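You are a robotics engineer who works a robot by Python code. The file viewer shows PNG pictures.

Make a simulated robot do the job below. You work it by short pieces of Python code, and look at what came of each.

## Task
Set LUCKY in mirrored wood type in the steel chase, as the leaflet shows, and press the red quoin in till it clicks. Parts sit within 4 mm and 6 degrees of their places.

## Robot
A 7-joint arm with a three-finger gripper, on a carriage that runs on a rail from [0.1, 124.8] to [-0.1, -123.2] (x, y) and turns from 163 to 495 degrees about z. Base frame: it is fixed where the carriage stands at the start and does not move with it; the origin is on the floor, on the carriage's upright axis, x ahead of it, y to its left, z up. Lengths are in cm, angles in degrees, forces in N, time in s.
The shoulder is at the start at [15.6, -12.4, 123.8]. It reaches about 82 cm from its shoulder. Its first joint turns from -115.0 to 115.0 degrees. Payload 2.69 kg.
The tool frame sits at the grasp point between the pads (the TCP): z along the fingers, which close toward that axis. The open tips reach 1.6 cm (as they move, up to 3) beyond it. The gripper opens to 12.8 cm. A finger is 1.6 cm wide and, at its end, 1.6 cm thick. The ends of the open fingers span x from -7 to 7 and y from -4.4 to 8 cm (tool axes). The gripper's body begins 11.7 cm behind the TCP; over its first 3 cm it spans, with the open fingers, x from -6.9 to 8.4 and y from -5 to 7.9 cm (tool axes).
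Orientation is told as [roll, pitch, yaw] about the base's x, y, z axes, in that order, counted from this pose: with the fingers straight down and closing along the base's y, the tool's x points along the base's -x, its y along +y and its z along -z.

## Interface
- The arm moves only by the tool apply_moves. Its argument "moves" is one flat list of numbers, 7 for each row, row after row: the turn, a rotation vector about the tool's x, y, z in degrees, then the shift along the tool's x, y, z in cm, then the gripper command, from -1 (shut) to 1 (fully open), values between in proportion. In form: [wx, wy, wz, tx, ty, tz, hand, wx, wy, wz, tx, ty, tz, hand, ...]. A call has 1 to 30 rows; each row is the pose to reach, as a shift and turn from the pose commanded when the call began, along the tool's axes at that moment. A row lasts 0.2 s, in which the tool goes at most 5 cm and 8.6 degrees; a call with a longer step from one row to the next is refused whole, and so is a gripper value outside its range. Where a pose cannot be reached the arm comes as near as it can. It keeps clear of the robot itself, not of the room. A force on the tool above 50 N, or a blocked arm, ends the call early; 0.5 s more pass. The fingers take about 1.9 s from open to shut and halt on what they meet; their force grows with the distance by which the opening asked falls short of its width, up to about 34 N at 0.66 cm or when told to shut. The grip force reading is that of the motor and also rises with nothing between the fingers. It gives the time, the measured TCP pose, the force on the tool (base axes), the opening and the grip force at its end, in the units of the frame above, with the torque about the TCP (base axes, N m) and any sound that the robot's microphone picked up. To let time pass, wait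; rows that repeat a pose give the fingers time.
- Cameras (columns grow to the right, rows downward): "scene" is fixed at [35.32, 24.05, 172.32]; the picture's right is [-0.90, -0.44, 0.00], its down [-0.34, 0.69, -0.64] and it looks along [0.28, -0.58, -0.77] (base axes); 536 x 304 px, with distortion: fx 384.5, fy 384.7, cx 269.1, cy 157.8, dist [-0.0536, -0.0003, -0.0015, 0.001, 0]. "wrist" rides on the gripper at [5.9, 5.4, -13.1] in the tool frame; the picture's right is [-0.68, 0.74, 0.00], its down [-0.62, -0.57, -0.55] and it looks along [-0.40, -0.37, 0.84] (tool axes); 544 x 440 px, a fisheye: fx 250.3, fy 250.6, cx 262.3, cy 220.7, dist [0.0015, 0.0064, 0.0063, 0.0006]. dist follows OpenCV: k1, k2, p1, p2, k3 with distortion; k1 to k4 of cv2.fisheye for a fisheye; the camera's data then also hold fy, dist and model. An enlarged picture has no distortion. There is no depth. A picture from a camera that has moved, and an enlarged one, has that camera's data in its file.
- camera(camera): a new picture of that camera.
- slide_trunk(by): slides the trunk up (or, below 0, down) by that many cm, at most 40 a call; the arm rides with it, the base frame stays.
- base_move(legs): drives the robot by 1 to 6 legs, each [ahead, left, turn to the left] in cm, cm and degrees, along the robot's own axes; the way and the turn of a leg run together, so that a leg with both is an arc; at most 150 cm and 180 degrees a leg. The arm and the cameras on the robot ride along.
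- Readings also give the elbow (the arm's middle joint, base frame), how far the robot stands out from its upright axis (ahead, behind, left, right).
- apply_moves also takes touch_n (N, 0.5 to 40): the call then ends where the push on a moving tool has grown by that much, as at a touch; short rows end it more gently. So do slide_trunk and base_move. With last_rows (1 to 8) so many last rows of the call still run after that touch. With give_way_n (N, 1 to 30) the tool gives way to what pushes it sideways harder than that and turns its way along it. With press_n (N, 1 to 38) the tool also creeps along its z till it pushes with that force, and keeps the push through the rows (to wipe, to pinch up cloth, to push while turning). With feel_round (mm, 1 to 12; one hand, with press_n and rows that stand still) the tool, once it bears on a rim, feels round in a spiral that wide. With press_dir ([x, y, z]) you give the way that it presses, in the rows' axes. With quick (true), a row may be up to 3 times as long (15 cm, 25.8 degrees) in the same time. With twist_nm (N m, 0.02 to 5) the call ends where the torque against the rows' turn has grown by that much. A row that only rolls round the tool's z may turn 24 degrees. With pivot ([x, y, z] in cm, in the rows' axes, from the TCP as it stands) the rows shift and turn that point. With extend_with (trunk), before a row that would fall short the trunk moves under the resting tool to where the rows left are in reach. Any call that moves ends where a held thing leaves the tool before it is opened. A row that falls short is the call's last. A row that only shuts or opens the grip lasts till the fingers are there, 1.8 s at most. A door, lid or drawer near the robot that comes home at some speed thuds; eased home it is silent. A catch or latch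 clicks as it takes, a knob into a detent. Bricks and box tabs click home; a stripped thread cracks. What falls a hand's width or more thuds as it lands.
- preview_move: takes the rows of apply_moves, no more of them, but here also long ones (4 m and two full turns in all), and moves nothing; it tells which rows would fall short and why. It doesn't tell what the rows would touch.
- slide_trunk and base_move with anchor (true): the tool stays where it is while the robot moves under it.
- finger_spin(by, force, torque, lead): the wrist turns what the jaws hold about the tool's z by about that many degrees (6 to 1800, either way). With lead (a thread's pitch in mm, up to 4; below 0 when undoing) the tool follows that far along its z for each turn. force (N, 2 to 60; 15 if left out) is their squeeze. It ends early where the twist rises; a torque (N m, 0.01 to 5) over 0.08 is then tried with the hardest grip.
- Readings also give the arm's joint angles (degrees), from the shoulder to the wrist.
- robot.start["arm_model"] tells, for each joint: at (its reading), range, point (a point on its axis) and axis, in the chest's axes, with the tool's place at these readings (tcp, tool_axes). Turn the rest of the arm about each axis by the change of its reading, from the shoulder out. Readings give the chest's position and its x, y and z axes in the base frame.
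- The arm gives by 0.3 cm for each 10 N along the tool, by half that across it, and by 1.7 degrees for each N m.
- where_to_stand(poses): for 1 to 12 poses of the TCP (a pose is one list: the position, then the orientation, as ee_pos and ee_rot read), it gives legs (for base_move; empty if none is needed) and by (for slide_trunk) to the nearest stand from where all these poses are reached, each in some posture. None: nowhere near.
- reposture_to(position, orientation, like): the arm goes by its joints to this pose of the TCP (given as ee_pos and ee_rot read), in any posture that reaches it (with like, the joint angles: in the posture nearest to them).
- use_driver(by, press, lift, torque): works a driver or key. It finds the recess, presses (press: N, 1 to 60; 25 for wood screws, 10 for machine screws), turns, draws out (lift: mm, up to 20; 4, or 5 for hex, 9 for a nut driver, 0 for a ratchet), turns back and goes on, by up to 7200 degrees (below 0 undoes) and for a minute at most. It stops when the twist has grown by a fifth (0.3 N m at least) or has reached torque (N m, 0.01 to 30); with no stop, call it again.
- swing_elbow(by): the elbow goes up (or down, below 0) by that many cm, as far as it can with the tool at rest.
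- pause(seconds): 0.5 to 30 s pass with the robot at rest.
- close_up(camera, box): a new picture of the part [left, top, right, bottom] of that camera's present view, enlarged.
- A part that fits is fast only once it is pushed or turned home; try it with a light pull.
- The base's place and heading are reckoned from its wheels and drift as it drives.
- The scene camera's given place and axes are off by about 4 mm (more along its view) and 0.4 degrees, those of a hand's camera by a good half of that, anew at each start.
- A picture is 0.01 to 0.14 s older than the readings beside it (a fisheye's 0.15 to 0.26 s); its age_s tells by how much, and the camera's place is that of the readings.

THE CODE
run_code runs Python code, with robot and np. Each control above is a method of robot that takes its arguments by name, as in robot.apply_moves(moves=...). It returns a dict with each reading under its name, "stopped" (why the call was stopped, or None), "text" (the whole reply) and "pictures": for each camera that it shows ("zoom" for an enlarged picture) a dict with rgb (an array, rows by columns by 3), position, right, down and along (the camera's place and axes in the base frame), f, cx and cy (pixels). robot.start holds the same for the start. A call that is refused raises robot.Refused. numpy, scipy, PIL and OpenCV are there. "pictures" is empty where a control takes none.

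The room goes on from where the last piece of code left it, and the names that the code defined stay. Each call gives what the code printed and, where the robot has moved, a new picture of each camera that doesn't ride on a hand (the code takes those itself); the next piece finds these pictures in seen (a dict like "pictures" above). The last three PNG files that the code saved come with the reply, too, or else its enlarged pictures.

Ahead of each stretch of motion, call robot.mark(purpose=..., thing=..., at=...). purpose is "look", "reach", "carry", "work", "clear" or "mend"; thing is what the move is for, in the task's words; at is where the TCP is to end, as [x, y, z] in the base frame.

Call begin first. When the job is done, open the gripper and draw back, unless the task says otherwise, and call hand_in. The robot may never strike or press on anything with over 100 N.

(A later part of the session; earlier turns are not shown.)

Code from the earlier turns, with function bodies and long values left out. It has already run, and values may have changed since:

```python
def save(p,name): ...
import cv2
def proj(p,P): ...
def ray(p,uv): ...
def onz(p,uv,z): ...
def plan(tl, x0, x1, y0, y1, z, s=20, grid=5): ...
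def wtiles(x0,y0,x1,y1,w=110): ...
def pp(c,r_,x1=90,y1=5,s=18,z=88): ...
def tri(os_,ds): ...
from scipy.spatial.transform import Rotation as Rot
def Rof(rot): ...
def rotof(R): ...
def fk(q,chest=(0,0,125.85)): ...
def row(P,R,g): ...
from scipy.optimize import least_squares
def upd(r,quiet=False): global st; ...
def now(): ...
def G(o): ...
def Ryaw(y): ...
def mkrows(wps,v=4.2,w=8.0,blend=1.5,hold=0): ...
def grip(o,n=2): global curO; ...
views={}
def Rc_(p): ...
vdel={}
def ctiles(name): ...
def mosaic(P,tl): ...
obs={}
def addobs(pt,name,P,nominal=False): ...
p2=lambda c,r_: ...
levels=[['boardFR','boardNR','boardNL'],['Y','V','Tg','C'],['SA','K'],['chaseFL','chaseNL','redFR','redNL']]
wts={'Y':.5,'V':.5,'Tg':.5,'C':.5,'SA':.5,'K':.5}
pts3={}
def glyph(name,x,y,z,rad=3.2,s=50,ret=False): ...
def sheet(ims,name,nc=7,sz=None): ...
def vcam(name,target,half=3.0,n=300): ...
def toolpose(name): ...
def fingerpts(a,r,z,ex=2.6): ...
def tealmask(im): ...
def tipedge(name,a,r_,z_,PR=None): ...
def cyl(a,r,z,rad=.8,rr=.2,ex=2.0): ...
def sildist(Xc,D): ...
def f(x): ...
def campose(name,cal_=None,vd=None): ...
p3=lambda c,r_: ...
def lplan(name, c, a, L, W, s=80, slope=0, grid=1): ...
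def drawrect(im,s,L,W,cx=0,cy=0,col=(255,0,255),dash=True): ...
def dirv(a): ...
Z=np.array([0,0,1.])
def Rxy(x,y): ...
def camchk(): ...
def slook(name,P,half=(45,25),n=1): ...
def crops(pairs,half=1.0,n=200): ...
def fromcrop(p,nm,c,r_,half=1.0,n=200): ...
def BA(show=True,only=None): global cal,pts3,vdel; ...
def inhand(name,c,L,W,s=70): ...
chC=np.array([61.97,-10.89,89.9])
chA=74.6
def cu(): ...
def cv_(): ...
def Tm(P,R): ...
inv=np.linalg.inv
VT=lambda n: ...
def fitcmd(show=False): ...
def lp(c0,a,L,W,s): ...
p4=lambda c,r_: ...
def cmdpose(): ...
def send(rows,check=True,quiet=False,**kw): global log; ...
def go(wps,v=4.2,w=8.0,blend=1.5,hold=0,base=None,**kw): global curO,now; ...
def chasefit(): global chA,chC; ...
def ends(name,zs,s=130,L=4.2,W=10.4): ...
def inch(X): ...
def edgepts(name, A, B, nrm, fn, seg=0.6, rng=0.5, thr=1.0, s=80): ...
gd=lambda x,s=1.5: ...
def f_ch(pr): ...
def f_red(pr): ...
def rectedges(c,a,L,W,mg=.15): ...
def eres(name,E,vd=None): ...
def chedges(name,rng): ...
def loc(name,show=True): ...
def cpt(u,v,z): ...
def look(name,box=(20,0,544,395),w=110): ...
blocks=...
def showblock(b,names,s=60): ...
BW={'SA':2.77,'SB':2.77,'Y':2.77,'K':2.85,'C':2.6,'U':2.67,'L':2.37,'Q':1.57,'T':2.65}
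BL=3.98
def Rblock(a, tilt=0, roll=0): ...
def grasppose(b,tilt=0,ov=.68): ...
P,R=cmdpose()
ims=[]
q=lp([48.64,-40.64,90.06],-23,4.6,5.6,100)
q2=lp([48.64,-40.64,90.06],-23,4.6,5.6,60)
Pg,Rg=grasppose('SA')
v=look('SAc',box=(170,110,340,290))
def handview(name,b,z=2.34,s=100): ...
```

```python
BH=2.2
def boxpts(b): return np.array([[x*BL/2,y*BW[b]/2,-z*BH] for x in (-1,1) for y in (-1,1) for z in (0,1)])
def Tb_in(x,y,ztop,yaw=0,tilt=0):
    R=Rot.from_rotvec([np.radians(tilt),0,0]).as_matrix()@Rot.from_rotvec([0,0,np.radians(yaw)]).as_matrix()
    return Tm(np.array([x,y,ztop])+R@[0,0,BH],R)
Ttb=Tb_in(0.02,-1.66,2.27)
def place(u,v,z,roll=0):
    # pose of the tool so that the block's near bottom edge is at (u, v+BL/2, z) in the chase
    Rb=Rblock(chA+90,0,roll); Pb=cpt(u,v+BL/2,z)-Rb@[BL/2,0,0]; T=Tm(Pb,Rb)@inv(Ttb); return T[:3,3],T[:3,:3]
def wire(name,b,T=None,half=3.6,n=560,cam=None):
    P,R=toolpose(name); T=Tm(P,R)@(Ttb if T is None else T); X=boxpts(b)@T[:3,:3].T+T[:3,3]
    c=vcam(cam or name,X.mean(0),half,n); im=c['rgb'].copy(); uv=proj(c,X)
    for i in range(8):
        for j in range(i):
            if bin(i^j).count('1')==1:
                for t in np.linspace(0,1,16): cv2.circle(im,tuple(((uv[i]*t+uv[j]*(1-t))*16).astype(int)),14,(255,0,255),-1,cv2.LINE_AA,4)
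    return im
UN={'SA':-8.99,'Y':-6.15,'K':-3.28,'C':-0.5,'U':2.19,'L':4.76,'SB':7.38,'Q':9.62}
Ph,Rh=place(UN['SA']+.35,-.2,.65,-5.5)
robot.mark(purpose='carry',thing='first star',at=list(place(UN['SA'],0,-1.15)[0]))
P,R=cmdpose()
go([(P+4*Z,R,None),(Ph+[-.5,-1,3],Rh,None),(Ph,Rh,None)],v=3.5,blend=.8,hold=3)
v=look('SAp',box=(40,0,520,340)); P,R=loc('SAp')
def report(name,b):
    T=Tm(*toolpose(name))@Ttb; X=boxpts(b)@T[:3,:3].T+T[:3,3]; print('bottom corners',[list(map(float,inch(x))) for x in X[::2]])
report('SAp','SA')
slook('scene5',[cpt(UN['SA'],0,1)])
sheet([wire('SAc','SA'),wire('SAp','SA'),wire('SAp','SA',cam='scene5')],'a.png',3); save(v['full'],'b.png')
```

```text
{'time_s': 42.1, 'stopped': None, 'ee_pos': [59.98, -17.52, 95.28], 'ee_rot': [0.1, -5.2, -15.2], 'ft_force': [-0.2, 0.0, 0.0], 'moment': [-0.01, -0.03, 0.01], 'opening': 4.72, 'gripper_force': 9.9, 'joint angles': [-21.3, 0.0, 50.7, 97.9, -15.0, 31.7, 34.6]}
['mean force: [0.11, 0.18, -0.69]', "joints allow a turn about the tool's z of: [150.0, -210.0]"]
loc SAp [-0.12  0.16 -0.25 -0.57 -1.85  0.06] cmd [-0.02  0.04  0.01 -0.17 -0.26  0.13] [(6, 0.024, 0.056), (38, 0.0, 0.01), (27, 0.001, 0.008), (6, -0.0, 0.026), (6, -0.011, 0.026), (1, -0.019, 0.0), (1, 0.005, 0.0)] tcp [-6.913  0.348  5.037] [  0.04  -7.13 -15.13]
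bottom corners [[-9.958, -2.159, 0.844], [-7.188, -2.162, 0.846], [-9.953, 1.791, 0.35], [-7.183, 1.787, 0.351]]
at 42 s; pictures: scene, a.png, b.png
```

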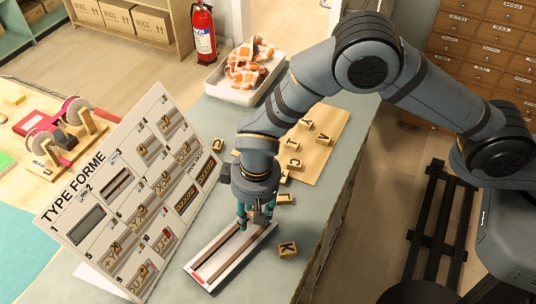

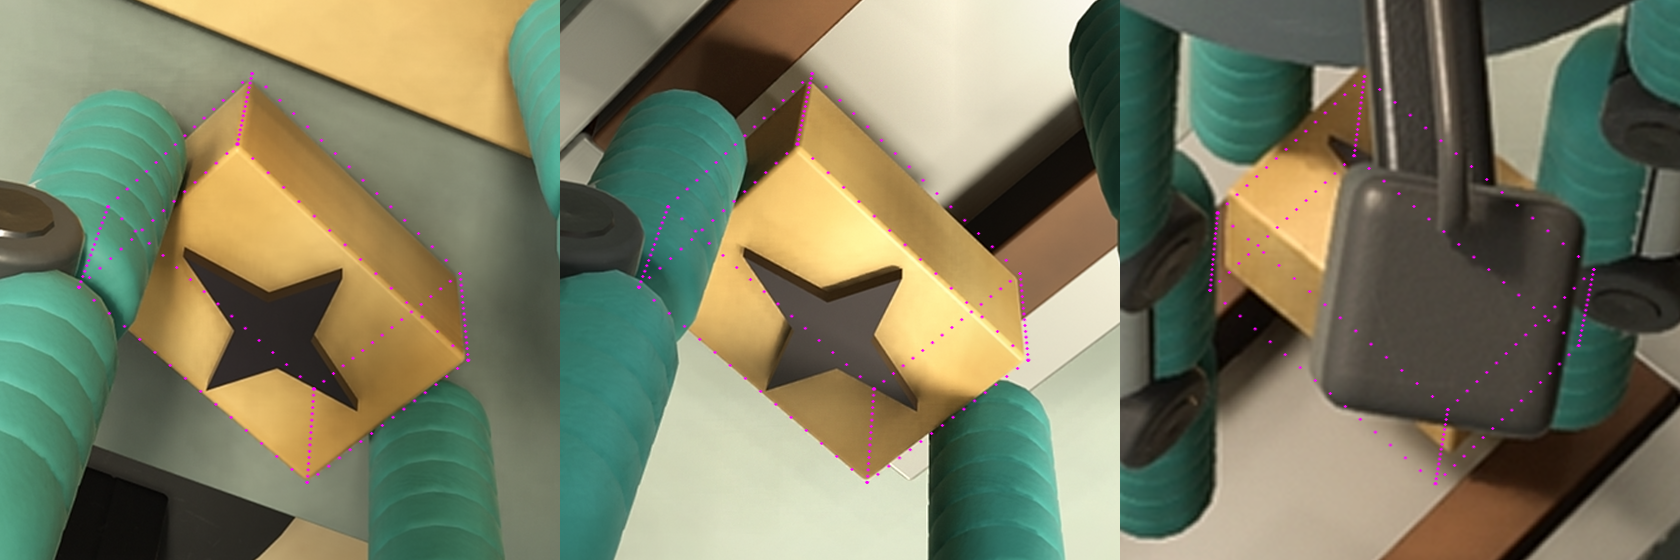

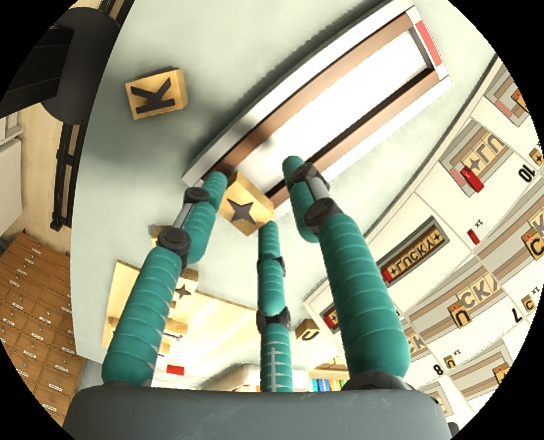

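```python
def resetv(name):
    V=views[name]; Pc,Rc=V['cmd']; vdel[name]=np.r_[Pc-V['P'],np.degrees(Rot.from_matrix(Rc@V['R'].T).as_rotvec())]*0.7
def chview(name,z=0,s=68):
    im=lplan(name,chC+z*Z,chA,25,11,s); drawrect(im,s,23.26,8.88); drawrect(im,s,20.88,6.5); drawrect(im,s,20.75,4.06,col=(0,255,255)); return im
resetv('SAp'); sheet([chview('SAp')],'a.png',1)
```

```text
at 42 s; pictures: a.png
```

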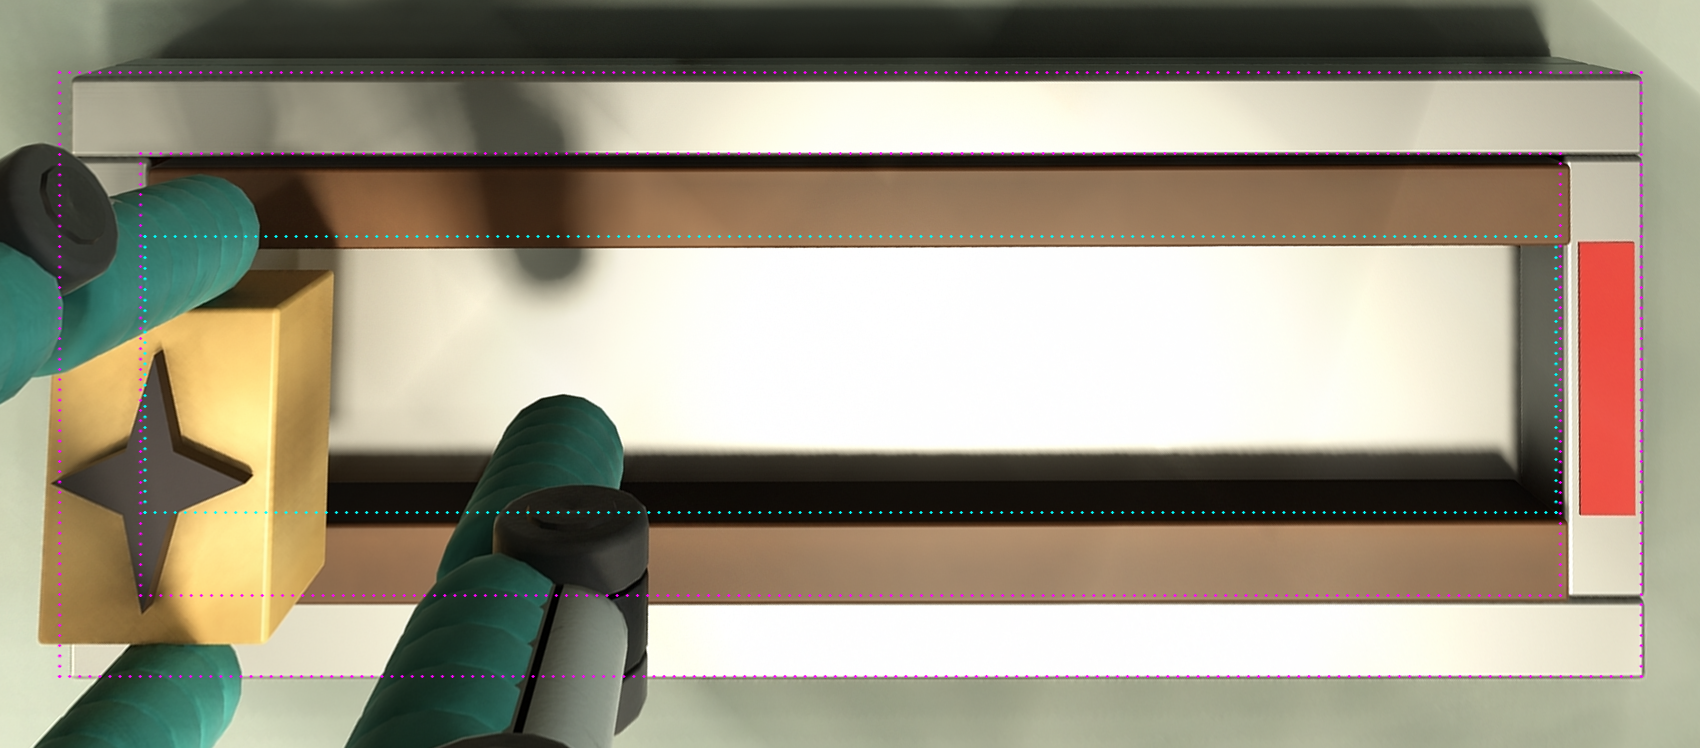

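```python
def f_lum(pr): return -gd(pr.mean(1))
def chedges(name,rng):
    ed=rectedges(chC+cv_()*-.01,chA,23.2,8.82)+rectedges(chC+11.045*cu()+.01*Z+.01*cv_(),chA,.81,4.0)
    return [(e,edgepts(name,*e,f_lum if i<4 else f_red,rng=rng,thr=4 if i<4 else 8,seg=.6 if i<6 else .16)) for i,e in enumerate(ed)]
def loc(name,show=True):
    V=views[name]; resetv(name); x0=vdel[name].copy()
    for rng in (.35,.12):
        E=chedges(name,rng)
        s_=least_squares(lambda x:np.r_[(lambda e:e/(1+e**2/(4 if rng<.2 else 25))**.5)(np.concatenate(eres(name,E,{name:x}))/.03),(x-x0)/[.2,.2,.15,.15,.15,.3]],vdel[name]); vdel[name]=s_.x
    P,R=toolpose(name)
    if show: print('loc',name,s_.x.round(2),'cmd',(x0/.7).round(2),[(len(x),float(np.median(x).round(3))) for x in eres(name,E) if len(x)],'tcp',inch(P),rotof(R).round(2))
    return P,R
def channel(name,u0=-10.2,u1=10.2):
    out=[]
    for sg,fn in ((1,f_lum),(-1,lambda pr:gd(pr[:,0]))):
        e=(cpt(u0,sg*2.03,.18),cpt(u1,sg*2.03,.18),sg*cv_()); D=edgepts(name,*e,fn,rng=.2,thr=6)
        o,R=campose(name); d=D@R.T; X=np.array([inch(x) for x in o+d*((e[0][2]-o[2])/d[:,2:3])])
        s_=least_squares(lambda p:(p[0]+p[1]*X[:,0]-X[:,1])/.01,[sg*2.03,0],loss='cauchy'); out.append(s_.x)
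        print('strip',sg,len(X),[round(float(s_.x[0]+s_.x[1]*u),3) for u in (u0,u1)])
    return out
loc('SAp'); channel('SAp'); BH=2.12; Ttb=Tb_in(0.02,-1.66,2.27); report('SAp','SA')
sheet([chview('SAp')],'a.png',1)
sheet([wire('SAp','SA'),wire('SAp','SA',cam='scene5')]+showblock('K',['SAp'],100),'b.png',3)
```

```text
loc SAp [-0.16 -0.05  0.12 -0.17 -0.28  0.03] cmd [-0.02  0.04  0.01 -0.17 -0.26  0.13] [(14, -0.019), (3, 0.013), (36, -0.003), (27, -0.004), (6, 0.043), (6, -0.034), (3, 0.003), (3, 0.042)] tcp [-7.121  0.331  5.402] [ 1.000e-02 -5.520e+00 -1.516e+01]
strip 1 30 [1.971, 2.014]
strip -1 24 [-2.125, -2.07]
bottom corners [[-10.17, -2.046, 1.221], [-7.4, -2.051, 1.222], [-10.162, 1.915, 0.839], [-7.392, 1.91, 0.839]]
at 42 s; pictures: a.png, b.png
```

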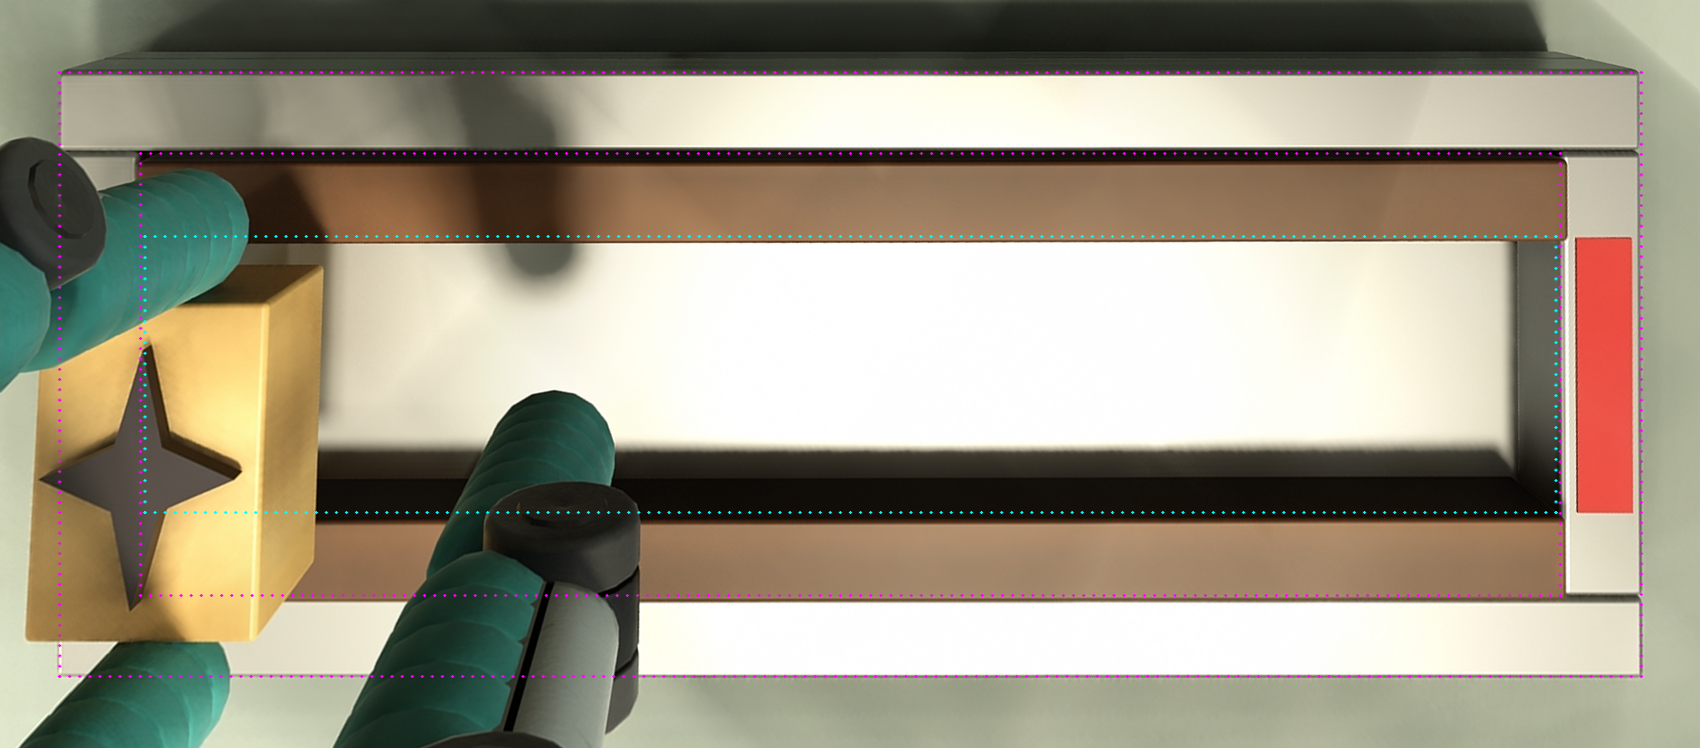

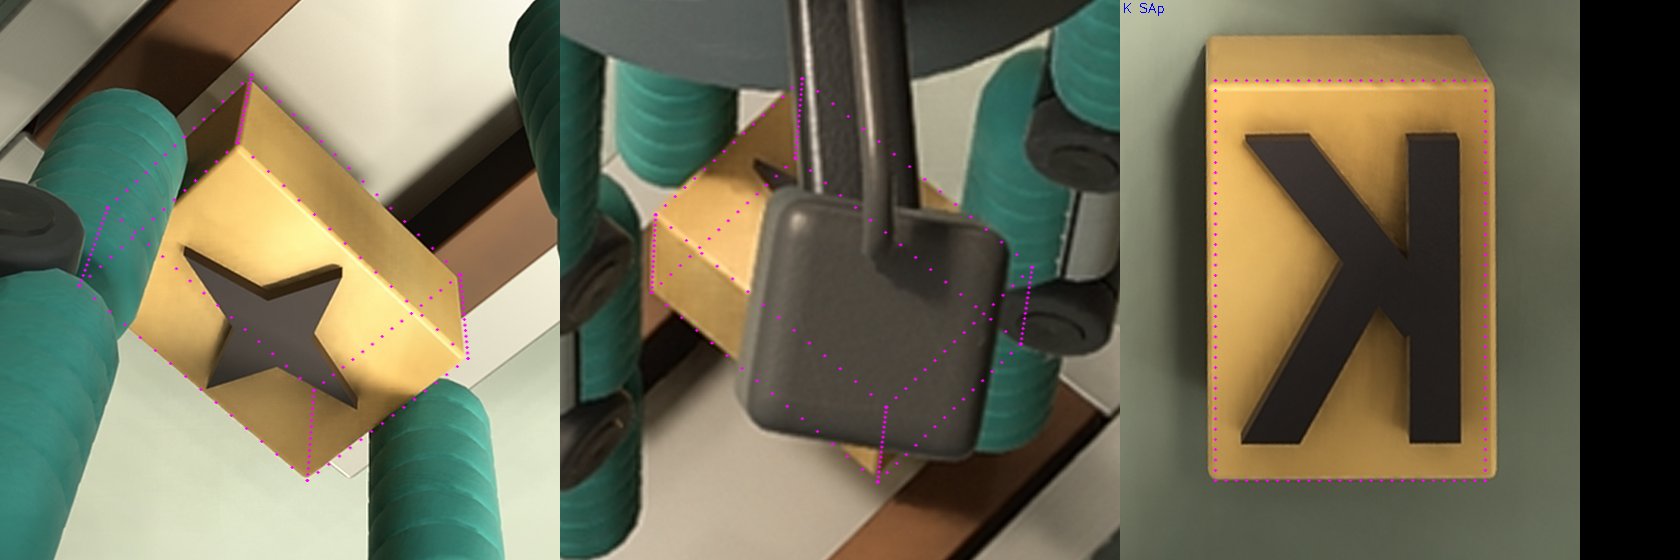

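```python
BH=2.16; Ttb=Tb_in(0.02,-1.66,2.27)
def insert(b,name,vn,u,du=.3,zend=-1.08,touch=7,roll=-5.5):
    W=lambda uu,v_,z,r:place(uu,v_-BL/2,z,r)+(None,)
    return go([W(u+du,vn-.13,.25,roll),W(u+du,vn-.1,-.02,roll),W(u+du,vn+.03,-.06,roll*.6),W(u+du,vn+.02,-.3,0),W(u+du*.8,vn-.01,zend+.1,0),W(u,vn-.02,zend,0)],v=.35,w=2.0,blend=0,hold=3,base=toolpose(name),touch_n=touch)
insert('SA','SAp',1.96,UN['SA'])
v=look('SAi',box=(40,0,520,340)); loc('SAi'); channel('SAi',-6); report('SAi','SA')
slook('scene5',[cpt(UN['SA'],0,0)])
sheet([wire('SAi','SA'),wire('SAi','SA',cam='scene5')],'b.png',3)
```

```text
{'time_s': 44.9, 'stopped': None, 'ee_pos': [60.27, -17.63, 93.36], 'ee_rot': [0.1, 0.2, -15.2], 'ft_force': [0.0, 2.0, 2.3], 'moment': [0.07, -0.01, 0.04], 'opening': 4.72, 'gripper_force': 9.8, 'joint angles': [-18.6, -1.1, 56.9, 88.8, -9.9, 40.0, 24.4]}
['mean force: [-0.82, 1.48, 2.27]', "joints allow a turn about the tool's z of: [160.0, -200.0]"]
loc SAi [-0.09 -0.07  0.01 -0.06 -0.21  0.04] cmd [ 0.01 -0.15 -0.13 -0.12 -0.11  0.22] [(14, -0.014), (8, 0.013), (36, -0.006), (27, -0.008), (6, 0.053), (6, -0.043), (3, 0.002), (3, 0.035)] tcp [-7.157 -0.046  3.379] [  0.1   -0.02 -15.16]
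strip 1 26 [2.033, 2.011]
strip -1 21 [-2.157, -2.131]
bottom corners [[-10.198, -2.012, -1.055], [-7.428, -2.017, -1.051], [-10.191, 1.968, -1.056], [-7.421, 1.963, -1.052]]
at 45 s; pictures: scene, b.png
```

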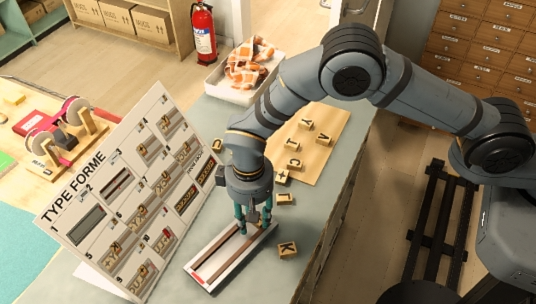

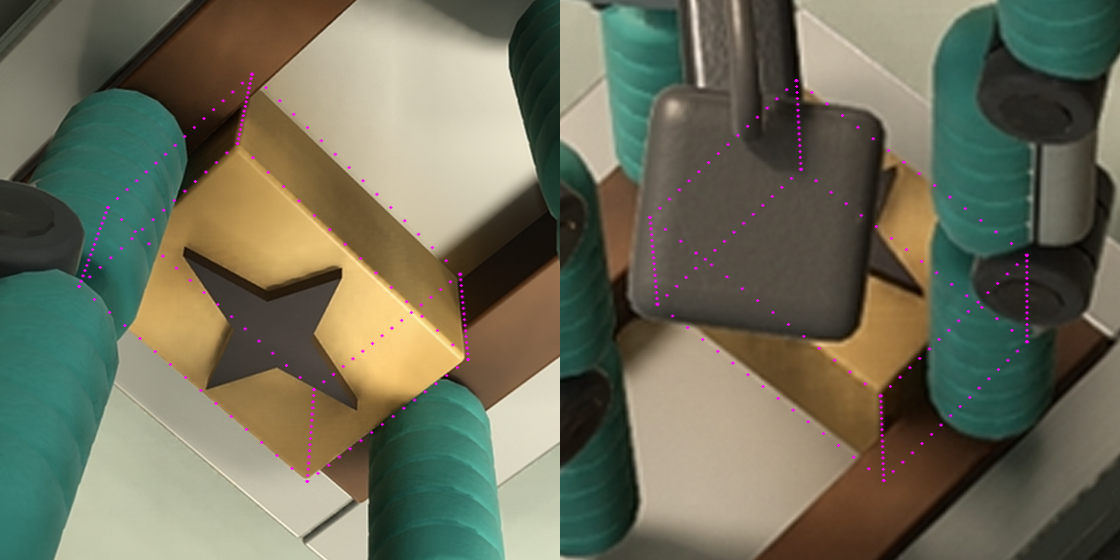

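```python
send([[0,0,0,0,-.1,-.08,G(4.4)]]+[[0,0,0,0,-.14,-.08,G(4.4)]]*3,check=False)
robot.mark(purpose='clear',thing='first star',at=list(now()[0]))
send([[0,0,0,0,0,0,G(5.4)]]*2,check=False); curO=5.4
v=look('SAr',box=(40,0,520,340)); loc('SAr'); report('SAr','SA')
def rowview(name,bs,z=1.0,s=68):
    im=lplan(name,chC+z*Z,chA,25,6.5,s)
    for b in bs: drawrect(im,s,BW[b],BL,cx=UN[b],cy=-.03)
    return im
sheet([rowview('SAr',['SA'])],'a.png',1)
```

```text
{'time_s': 45.8, 'stopped': None, 'ee_pos': [60.2, -17.88, 93.29], 'ee_rot': [0.1, 0.3, -15.2], 'ft_force': [-0.9, 2.8, 0.4], 'moment': [0.09, 0.0, 0.03], 'opening': 4.72, 'gripper_force': 10.5, 'joint angles': [-18.5, -1.0, 56.7, 89.2, -9.7, 39.8, 24.1]}
['mean force: [-0.93, 2.23, 0.22]', "joints allow a turn about the tool's z of: [160.0, -200.0]"]
{'time_s': 46.6, 'stopped': None, 'ee_pos': [60.24, -17.95, 93.25], 'ee_rot': [0.1, 0.3, -15.2], 'ft_force': [0.4, 0.1, 0.2], 'moment': [0.0, 0.03, -0.05], 'opening': 5.43, 'gripper_force': 0.1, 'joint angles': [-18.4, -1.0, 56.7, 89.2, -9.7, 39.8, 24.1]}
['mean force: [-0.16, 0.52, 0.14]', "joints allow a turn about the tool's z of: [160.0, -200.0]"]
loc SAr [-0.05 -0.06  0.14 -0.05 -0.23 -0.04] cmd [-0.01  0.04  0.04 -0.09 -0.12  0.18] [(14, -0.013), (8, 0.011), (36, -0.007), (28, -0.008), (6, 0.055), (6, -0.045), (3, 0.002), (3, 0.033)] tcp [-7.454 -0.139  3.392] [  0.12   0.07 -15.24]
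bottom corners [[-10.497, -2.094, -1.046], [-7.727, -2.103, -1.041], [-10.484, 1.886, -1.042], [-7.714, 1.877, -1.036]]
at 47 s; pictures: scene, a.png
```

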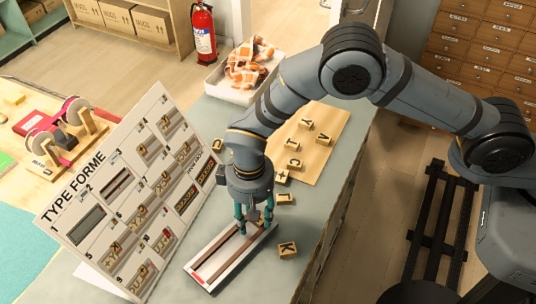

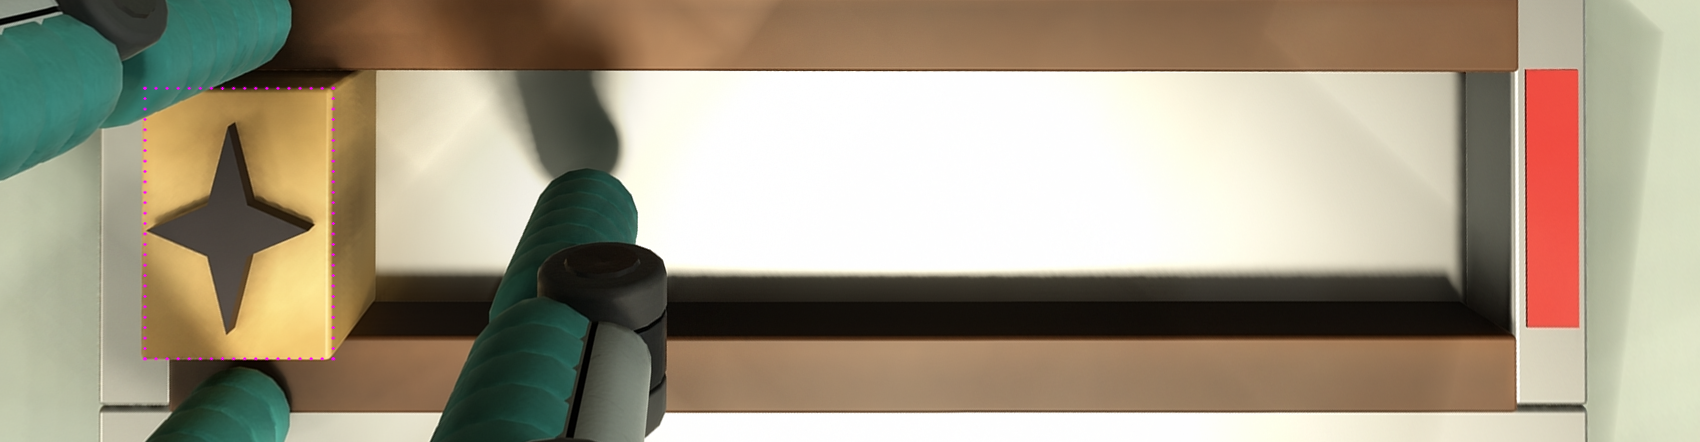

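```python
def pick(b,thing,tilt=0,ov=.68,pre=5.9,via=None,PR=None,sq=4.35):
    global curO
    Pg,Rg=grasppose(b,tilt,ov) if PR is None else PR
    robot.mark(purpose='reach',thing=thing,at=list(Pg))
    P,R=cmdpose()
    go([(P+3.5*Z,R,pre)]+(via or [])+[(Pg+4.5*Z,Rg,pre),(Pg+1.8*Z,Rg,pre)],blend=.8,quiet=True)
    r=go([(Pg,Rg,pre)],v=1.2,touch_n=5)
    if r['stopped']: return
    send([[0,0,0,0,0,0,G(sq)]]*3,check=False); curO=sq
    return look(b+'c',box=(170,110,340,290))
def fithand(name,b,T0,show=True):
    # top-face edges and the near bottom edge, in the hand
    P,R=toolpose(name); T=Tm(P,R)@T0
    A,B=np.meshgrid(np.arange(-350,350)/100,np.arange(-280,280)/100)
    im=mosaic(T[:3,3]-BH*T[:3,2]+A[...,None]*T[:3,0]+B[...,None]*T[:3,1],ctiles(name)).copy()
    return drawrect(im,100,BL,BW[b])
def expectT(name,b):
    x,y,z,a=blocks[b]; T=inv(Tm(*toolpose(name)))@Tm([x,y,z-BH],Rblock(a)); print('top in tool',(T[:3,3]-BH*T[:3,2]).round(2),Rot.from_matrix(T[:3,:3]).as_euler('XYZ',degrees=True).round(1)); return T
v=pick('Y','letter Y')
Ttb=expectT('Yc','Y'); sheet([fithand('Yc','Y',Ttb),wire('Yc','Y')],'a.png',2)
```

```text
{'time_s': 50.6, 'stopped': None, 'ee_pos': [62.08, -54.29, 92.99], 'ee_rot': [0.0, 0.1, -4.0], 'ft_force': [-0.5, -0.2, 0.1], 'moment': [0.0, 0.0, 0.03], 'opening': 5.9, 'gripper_force': 0.0, 'joint angles': [13.1, 5.8, 58.9, 84.5, -11.1, 42.6, -25.7]}
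["joints allow a turn about the tool's z of: [210.0, -150.0]"]
{'time_s': 51.8, 'stopped': None, 'ee_pos': [62.06, -54.29, 92.97], 'ee_rot': [0.0, 0.1, -4.0], 'ft_force': [-0.4, 0.4, 0.1], 'moment': [0.01, -0.01, 0.0], 'opening': 4.73, 'gripper_force': 13.1, 'joint angles': [13.1, 5.8, 58.9, 84.5, -11.1, 42.6, -25.7]}
['mean force: [0.07, 0.17, 0.08]', "joints allow a turn about the tool's z of: [210.0, -150.0]"]
top in tool [-0.08 -1.62  2.34] [ 0.  -0.1 -0. ]
at 52 s; pictures: scene, a.png
```

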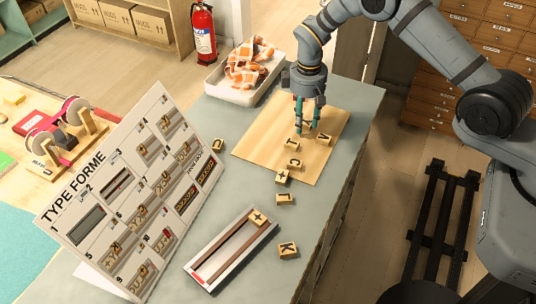

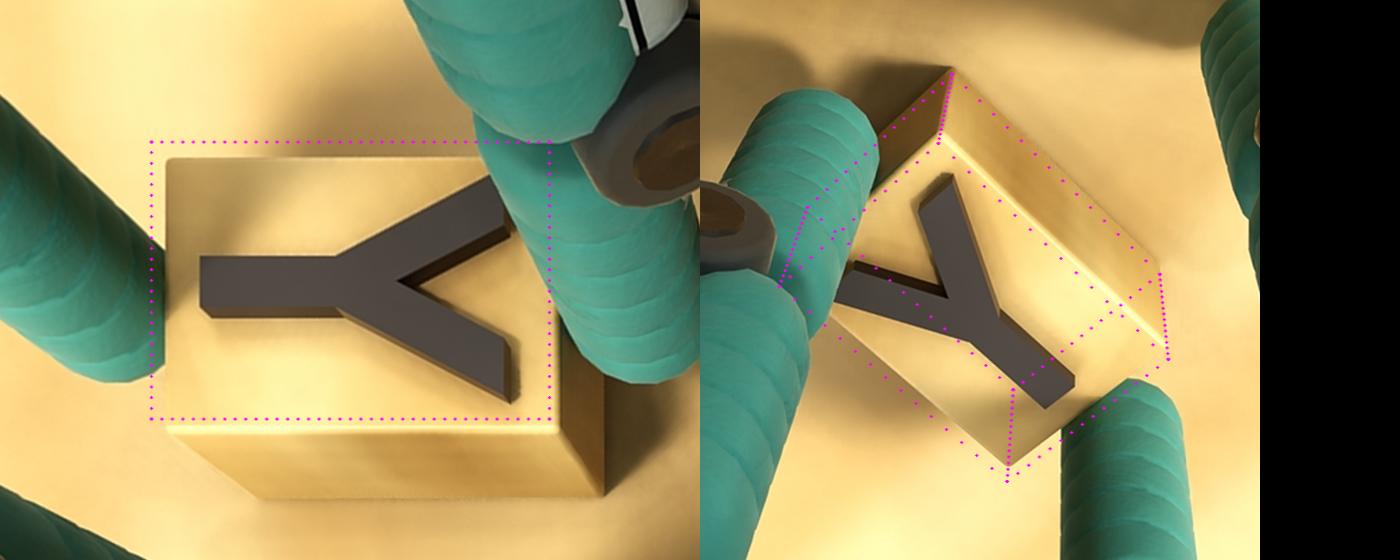

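```python
Ttb=Tb_in(.04,-1.48,2.35)
def carry(b,thing,du=.35,via=None,lift=4):
    Ph,Rh=place(UN[b]+du,-.17,.8,-5.5)
    robot.mark(purpose='carry',thing=thing,at=list(place(UN[b],0,-1.1)[0]))
    P,R=cmdpose()
    go([(P+lift*Z,R,None)]+(via or [])+[(Ph+3*Z+.3*cu(),Rh,None),(Ph+1.2*Z+.1*cu(),Rh,None)],v=3.8,blend=.8,quiet=True)
    go([(Ph,Rh,None)],v=1.0,hold=3)
    v=look(b+'p',box=(40,0,520,340)); loc(b+'p'); ch=channel(b+'p',min(UN[b]+2,8)); report(b+'p',b)
    slook('scene5',[cpt(UN[b],0,1)])
    sheet([fithand(b+'p',b,Ttb),wire(b+'p',b,cam='scene5')],'a.png',3)
    return ch
ch=carry('Y','letter Y')
```

```text
{'time_s': 56.3, 'stopped': None, 'ee_pos': [60.61, -14.92, 95.47], 'ee_rot': [-0.2, -5.7, -15.2], 'ft_force': [-0.2, 0.6, -0.6], 'moment': [0.0, 0.01, -0.04], 'opening': 4.73, 'gripper_force': 13.3, 'joint angles': [-23.6, -0.1, 52.5, 92.8, -16.4, 35.4, 36.2]}
['mean force: [-0.27, -0.2, -0.04]', "joints allow a turn about the tool's z of: [150.0, -210.0]"]
loc Yp [-0.09 -0.05  0.07  0.11 -0.12  0.11] cmd [0.03 0.04 0.   0.22 0.12 0.15] [(14, -0.013), (6, 0.026), (37, -0.005), (26, -0.008), (6, 0.041), (6, -0.032), (3, 0.004), (3, 0.037)] tcp [-4.431  0.334  5.548] [ -0.07  -5.79 -15.11]
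strip 1 23 [2.029, 2.011]
strip -1 18 [-2.145, -2.133]
bottom corners [[-7.303, -2.058, 1.261], [-4.533, -2.061, 1.257], [-7.299, 1.902, 0.859], [-4.529, 1.899, 0.856]]
at 56 s; pictures: scene, a.png
```

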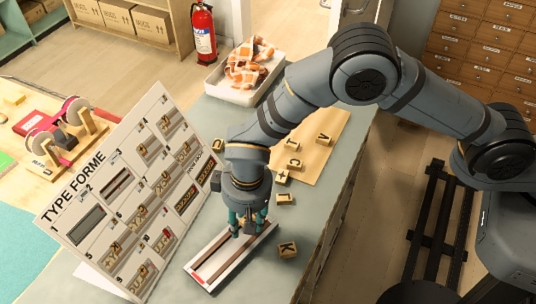

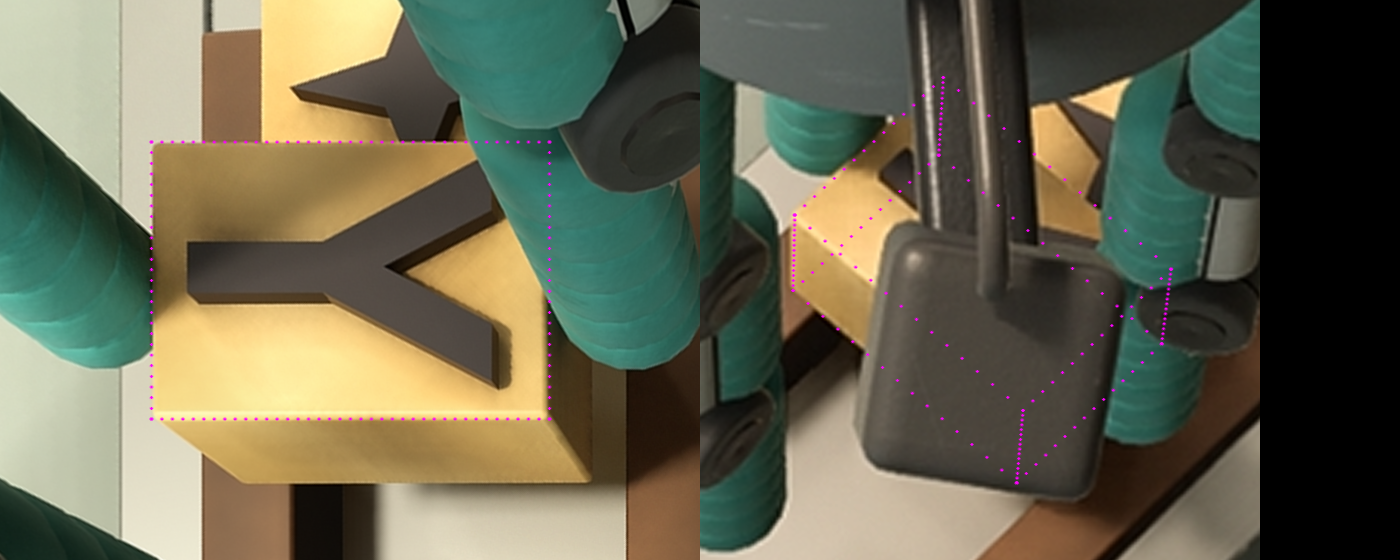

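```python
insert('Y','Yp',1.96,UN['Y']-.03,zend=-1.0)
v=look('Yi',box=(40,0,520,340)); loc('Yi'); report('Yi','Y')
sheet([rowview('Yi',['SA','Y'])],'a.png',1)
```

```text
{'time_s': 59.1, 'stopped': None, 'ee_pos': [60.89, -15.28, 93.46], 'ee_rot': [-0.1, 0.2, -14.9], 'ft_force': [-1.4, 0.8, 0.2], 'moment': [0.05, 0.02, -0.07], 'opening': 4.73, 'gripper_force': 13.3, 'joint angles': [-20.7, -1.1, 58.8, 83.4, -11.3, 44.2, 25.4]}
['mean force: [-1.0, 0.84, -0.13]', "joints allow a turn about the tool's z of: [160.0, -200.0]"]
loc Yi [-0.08 -0.02  0.05  0.06 -0.16 -0.02] cmd [ 0.07  0.02 -0.05  0.13  0.02 -0.09] [(14, -0.012), (5, 0.021), (35, -0.007), (27, -0.008), (6, 0.046), (6, -0.037), (3, 0.005), (3, 0.034)] tcp [-4.682 -0.033  3.517] [  0.     0.07 -14.92]
bottom corners [[-7.542, -1.985, -0.995], [-4.772, -1.978, -0.995], [-7.552, 1.995, -0.991], [-4.782, 2.002, -0.991]]
at 59 s; pictures: scene, a.png
```

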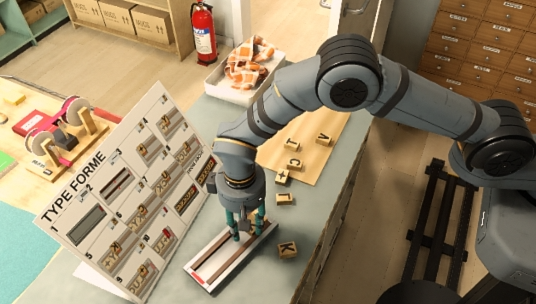

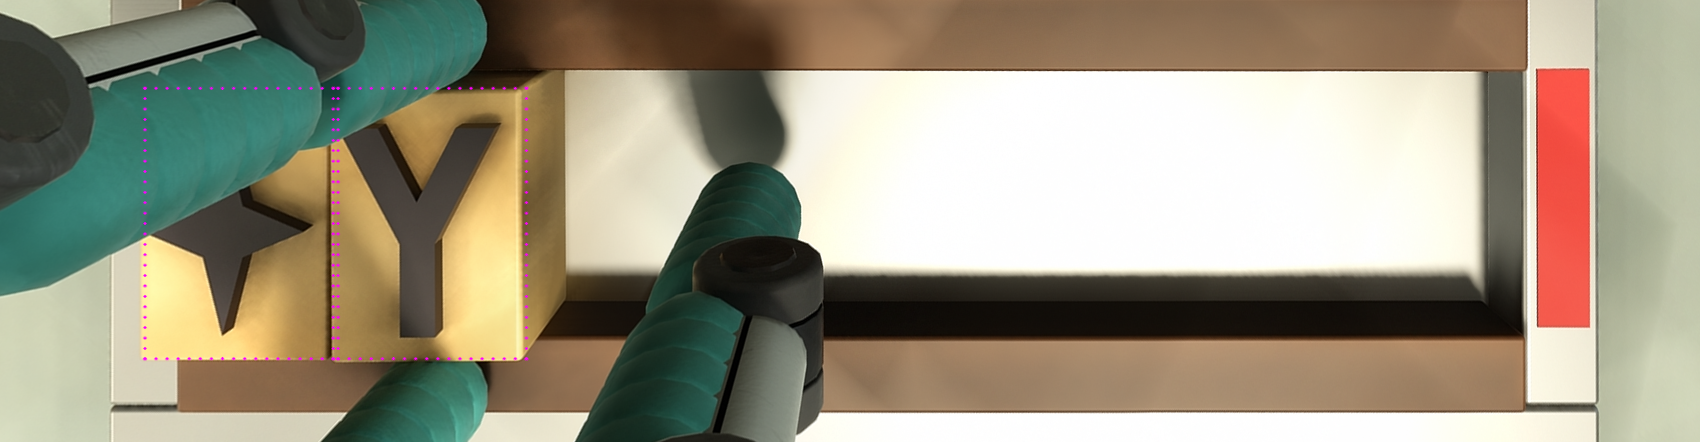

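```python
def release(thing,o=5.4):
    global curO
    robot.mark(purpose='clear',thing=thing,at=list(now()[0]))
    send([[0,0,0,0,0,0,G(o)]]*2,check=False,quiet=True); curO=o
release('letter Y')
blocks['K']=[49.97,-15.53,90.04,37.5]
v=pick('K','letter K')
Ttb=expectT('Kc','K'); sheet([fithand('Kc','K',Ttb),wire('Kc','K')],'a.png',2)
```

```text
{'time_s': 65.6, 'stopped': None, 'ee_pos': [51.02, -16.76, 92.41], 'ee_rot': [0.0, -0.1, -142.4], 'ft_force': [0.2, -1.1, -0.7], 'moment': [-0.02, -0.02, 0.02], 'opening': 5.95, 'gripper_force': 0.2, 'joint angles': [-43.1, 27.3, 50.3, 111.7, -5.3, 20.9, 153.1]}
["joints allow a turn about the tool's z of: [20.0, -340.0]"]
{'time_s': 67.0, 'stopped': None, 'ee_pos': [51.02, -16.75, 92.42], 'ee_rot': [0.0, -0.1, -142.4], 'ft_force': [0.4, -0.2, -0.4], 'moment': [0.02, 0.01, 0.01], 'opening': 4.71, 'gripper_force': 13.8, 'joint angles': [-43.0, 27.3, 50.3, 111.8, -5.3, 20.9, 153.0]}
['mean force: [-0.08, 0.21, 0.3]', "joints allow a turn about the tool's z of: [20.0, -340.0]"]
top in tool [-0.03 -1.61  2.35] [0. 0. 0.]
at 67 s; pictures: scene, a.png
```

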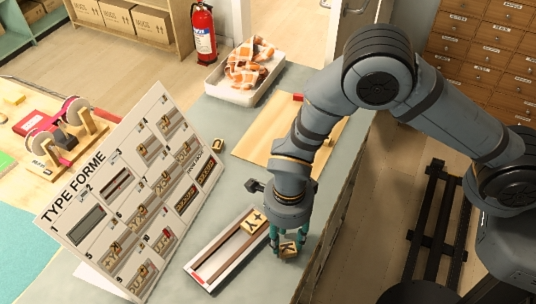

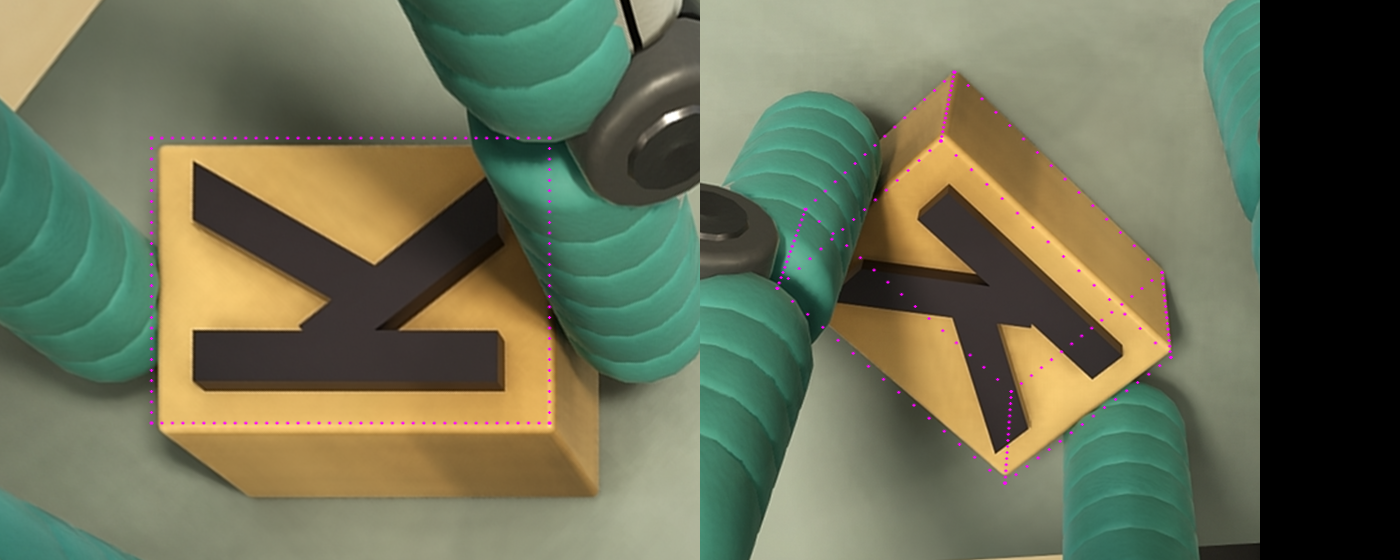

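```python
BW['K']=2.88; Ttb=Tb_in(.04,-1.52,2.35)
ch=carry('K','letter K',lift=4.6)
```

```text
{'time_s': 72.7, 'stopped': None, 'ee_pos': [61.35, -12.02, 95.59], 'ee_rot': [0.0, -5.5, -15.1], 'ft_force': [0.1, -0.2, 0.7], 'moment': [-0.01, 0.01, -0.02], 'opening': 4.71, 'gripper_force': 13.9, 'joint angles': [-24.4, -2.0, 55.4, 85.5, -16.9, 40.9, 36.2]}
['mean force: [0.0, 0.04, -0.25]', "joints allow a turn about the tool's z of: [150.0, -210.0]"]
loc Kp [-0.02 -0.06  0.   -0.02 -0.12 -0.02] cmd [ 0.03 -0.05 -0.08  0.    0.01  0.06] [(14, -0.015), (4, 0.028), (37, -0.004), (26, -0.009), (6, 0.027), (6, -0.026), (3, 0.005), (3, 0.035)] tcp [-1.43   0.303  5.597] [ 1.000e-02 -5.620e+00 -1.512e+01]
strip 1 19 [2.032, 2.012]
strip -1 14 [-2.144, -2.141]
bottom corners [[-4.393, -2.076, 1.299], [-1.513, -2.079, 1.3], [-4.388, 1.885, 0.909], [-1.508, 1.881, 0.91]]
at 73 s; pictures: scene, a.png
```

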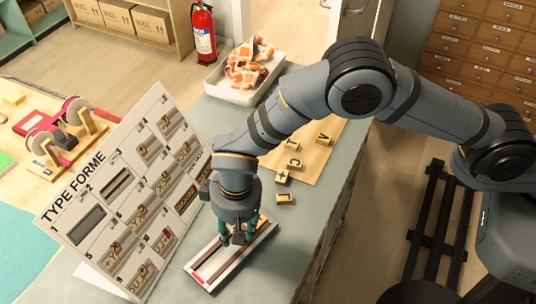

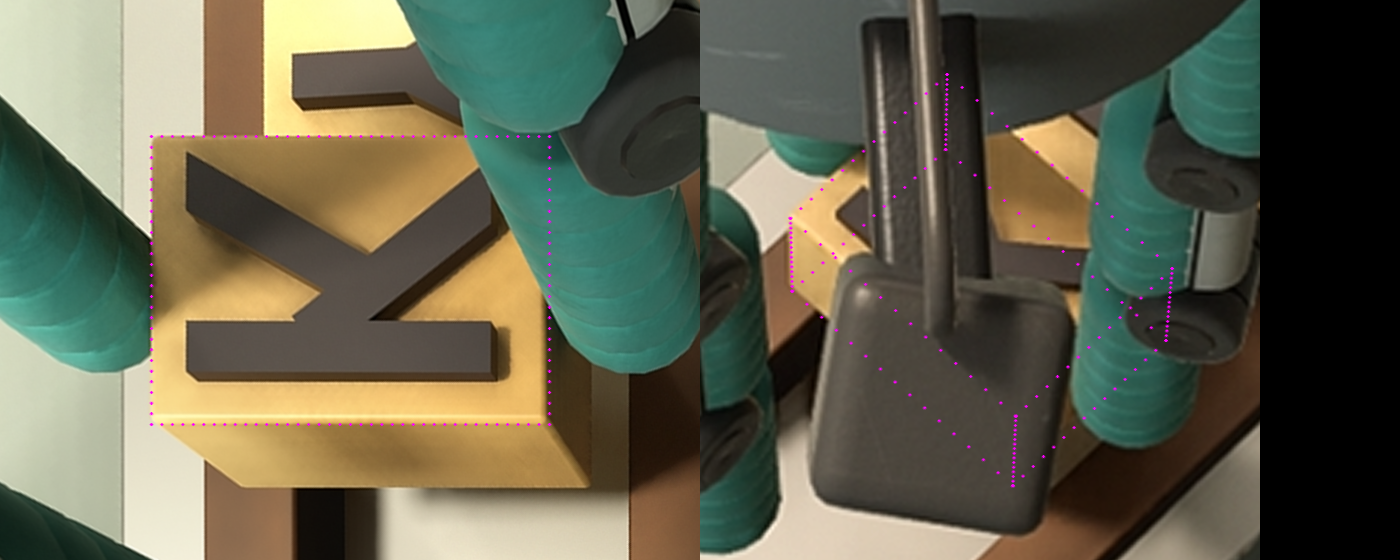

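```python
insert('K','Kp',1.95,UN['K']-.03,zend=-1.02)
v=look('Ki',box=(40,0,520,340)); loc('Ki'); report('Ki','K')
sheet([rowview('Ki',['SA','Y','K'])],'a.png',1)
```

```text
{'time_s': 75.5, 'stopped': None, 'ee_pos': [61.66, -12.58, 93.45], 'ee_rot': [0.0, 0.2, -15.1], 'ft_force': [-0.6, 1.4, -1.5], 'moment': [0.04, 0.09, 0.0], 'opening': 4.71, 'gripper_force': 13.6, 'joint angles': [-21.9, -2.3, 61.7, 76.2, -12.7, 49.2, 26.4]}
['mean force: [-1.59, 0.7, -0.38]', "joints allow a turn about the tool's z of: [160.0, -200.0]"]
loc Ki [-0.1   0.04  0.04  0.04 -0.17  0.05] cmd [ 0.01  0.05 -0.04 -0.01 -0.05  0.14] [(14, -0.014), (4, 0.021), (35, -0.006), (26, -0.009), (6, 0.031), (6, -0.029), (3, 0.005), (3, 0.033)] tcp [-1.815 -0.044  3.496] [  0.09   0.05 -15.05]
bottom corners [[-4.768, -1.991, -1.02], [-1.888, -1.99, -1.016], [-4.768, 1.989, -1.017], [-1.888, 1.99, -1.013]]
at 76 s; pictures: scene, a.png
```

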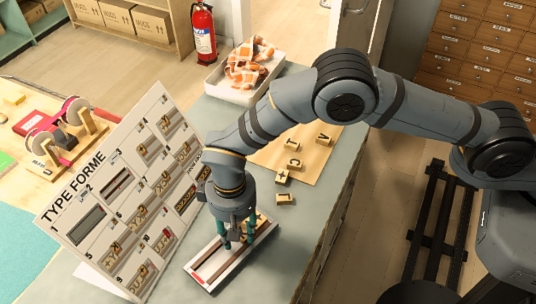

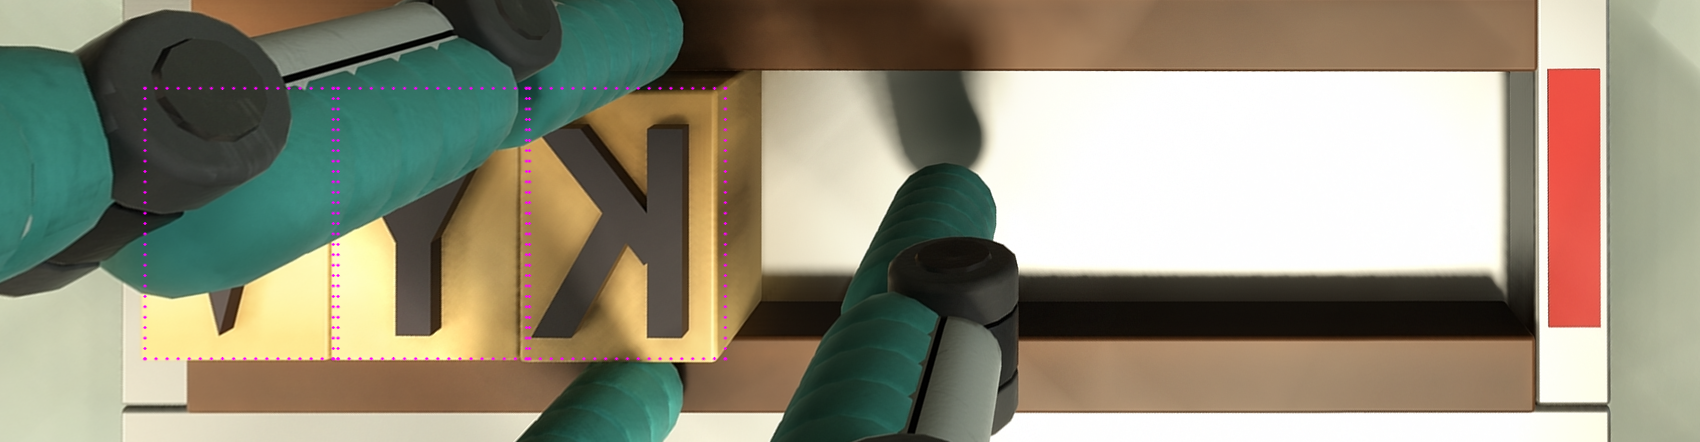

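```python
release('letter K')
v=pick('C','letter C',tilt=12,ov=.65)
Ttb=expectT('Cc','C'); sheet([fithand('Cc','C',Ttb),wire('Cc','C')],'a.png',2)
```

```text
{'time_s': 82.6, 'stopped': None, 'ee_pos': [58.78, -40.92, 93.32], 'ee_rot': [12.1, 0.3, -172.1], 'ft_force': [-1.0, -0.7, 0.3], 'moment': [-0.03, -0.03, -0.02], 'opening': 5.93, 'gripper_force': 0.0, 'joint angles': [-46.1, 59.2, 58.0, 88.3, -31.4, 35.9, 168.6]}
["joints allow a turn about the tool's z of: [20.0, -360.0]"]
{'time_s': 83.7, 'stopped': None, 'ee_pos': [58.75, -40.87, 93.23], 'ee_rot': [12.1, 0.3, -172.1], 'ft_force': [-1.0, -0.4, 0.5], 'moment': [0.01, 0.03, -0.02], 'opening': 4.72, 'gripper_force': 13.4, 'joint angles': [-46.1, 59.2, 58.0, 88.3, -31.4, 35.9, 168.7]}
['mean force: [-0.12, -0.23, 0.16]', "joints allow a turn about the tool's z of: [20.0, -360.0]"]
top in tool [ 0.03 -1.59  2.36] [12.  -0.1 -0.1]
at 84 s; pictures: scene, a.png
```

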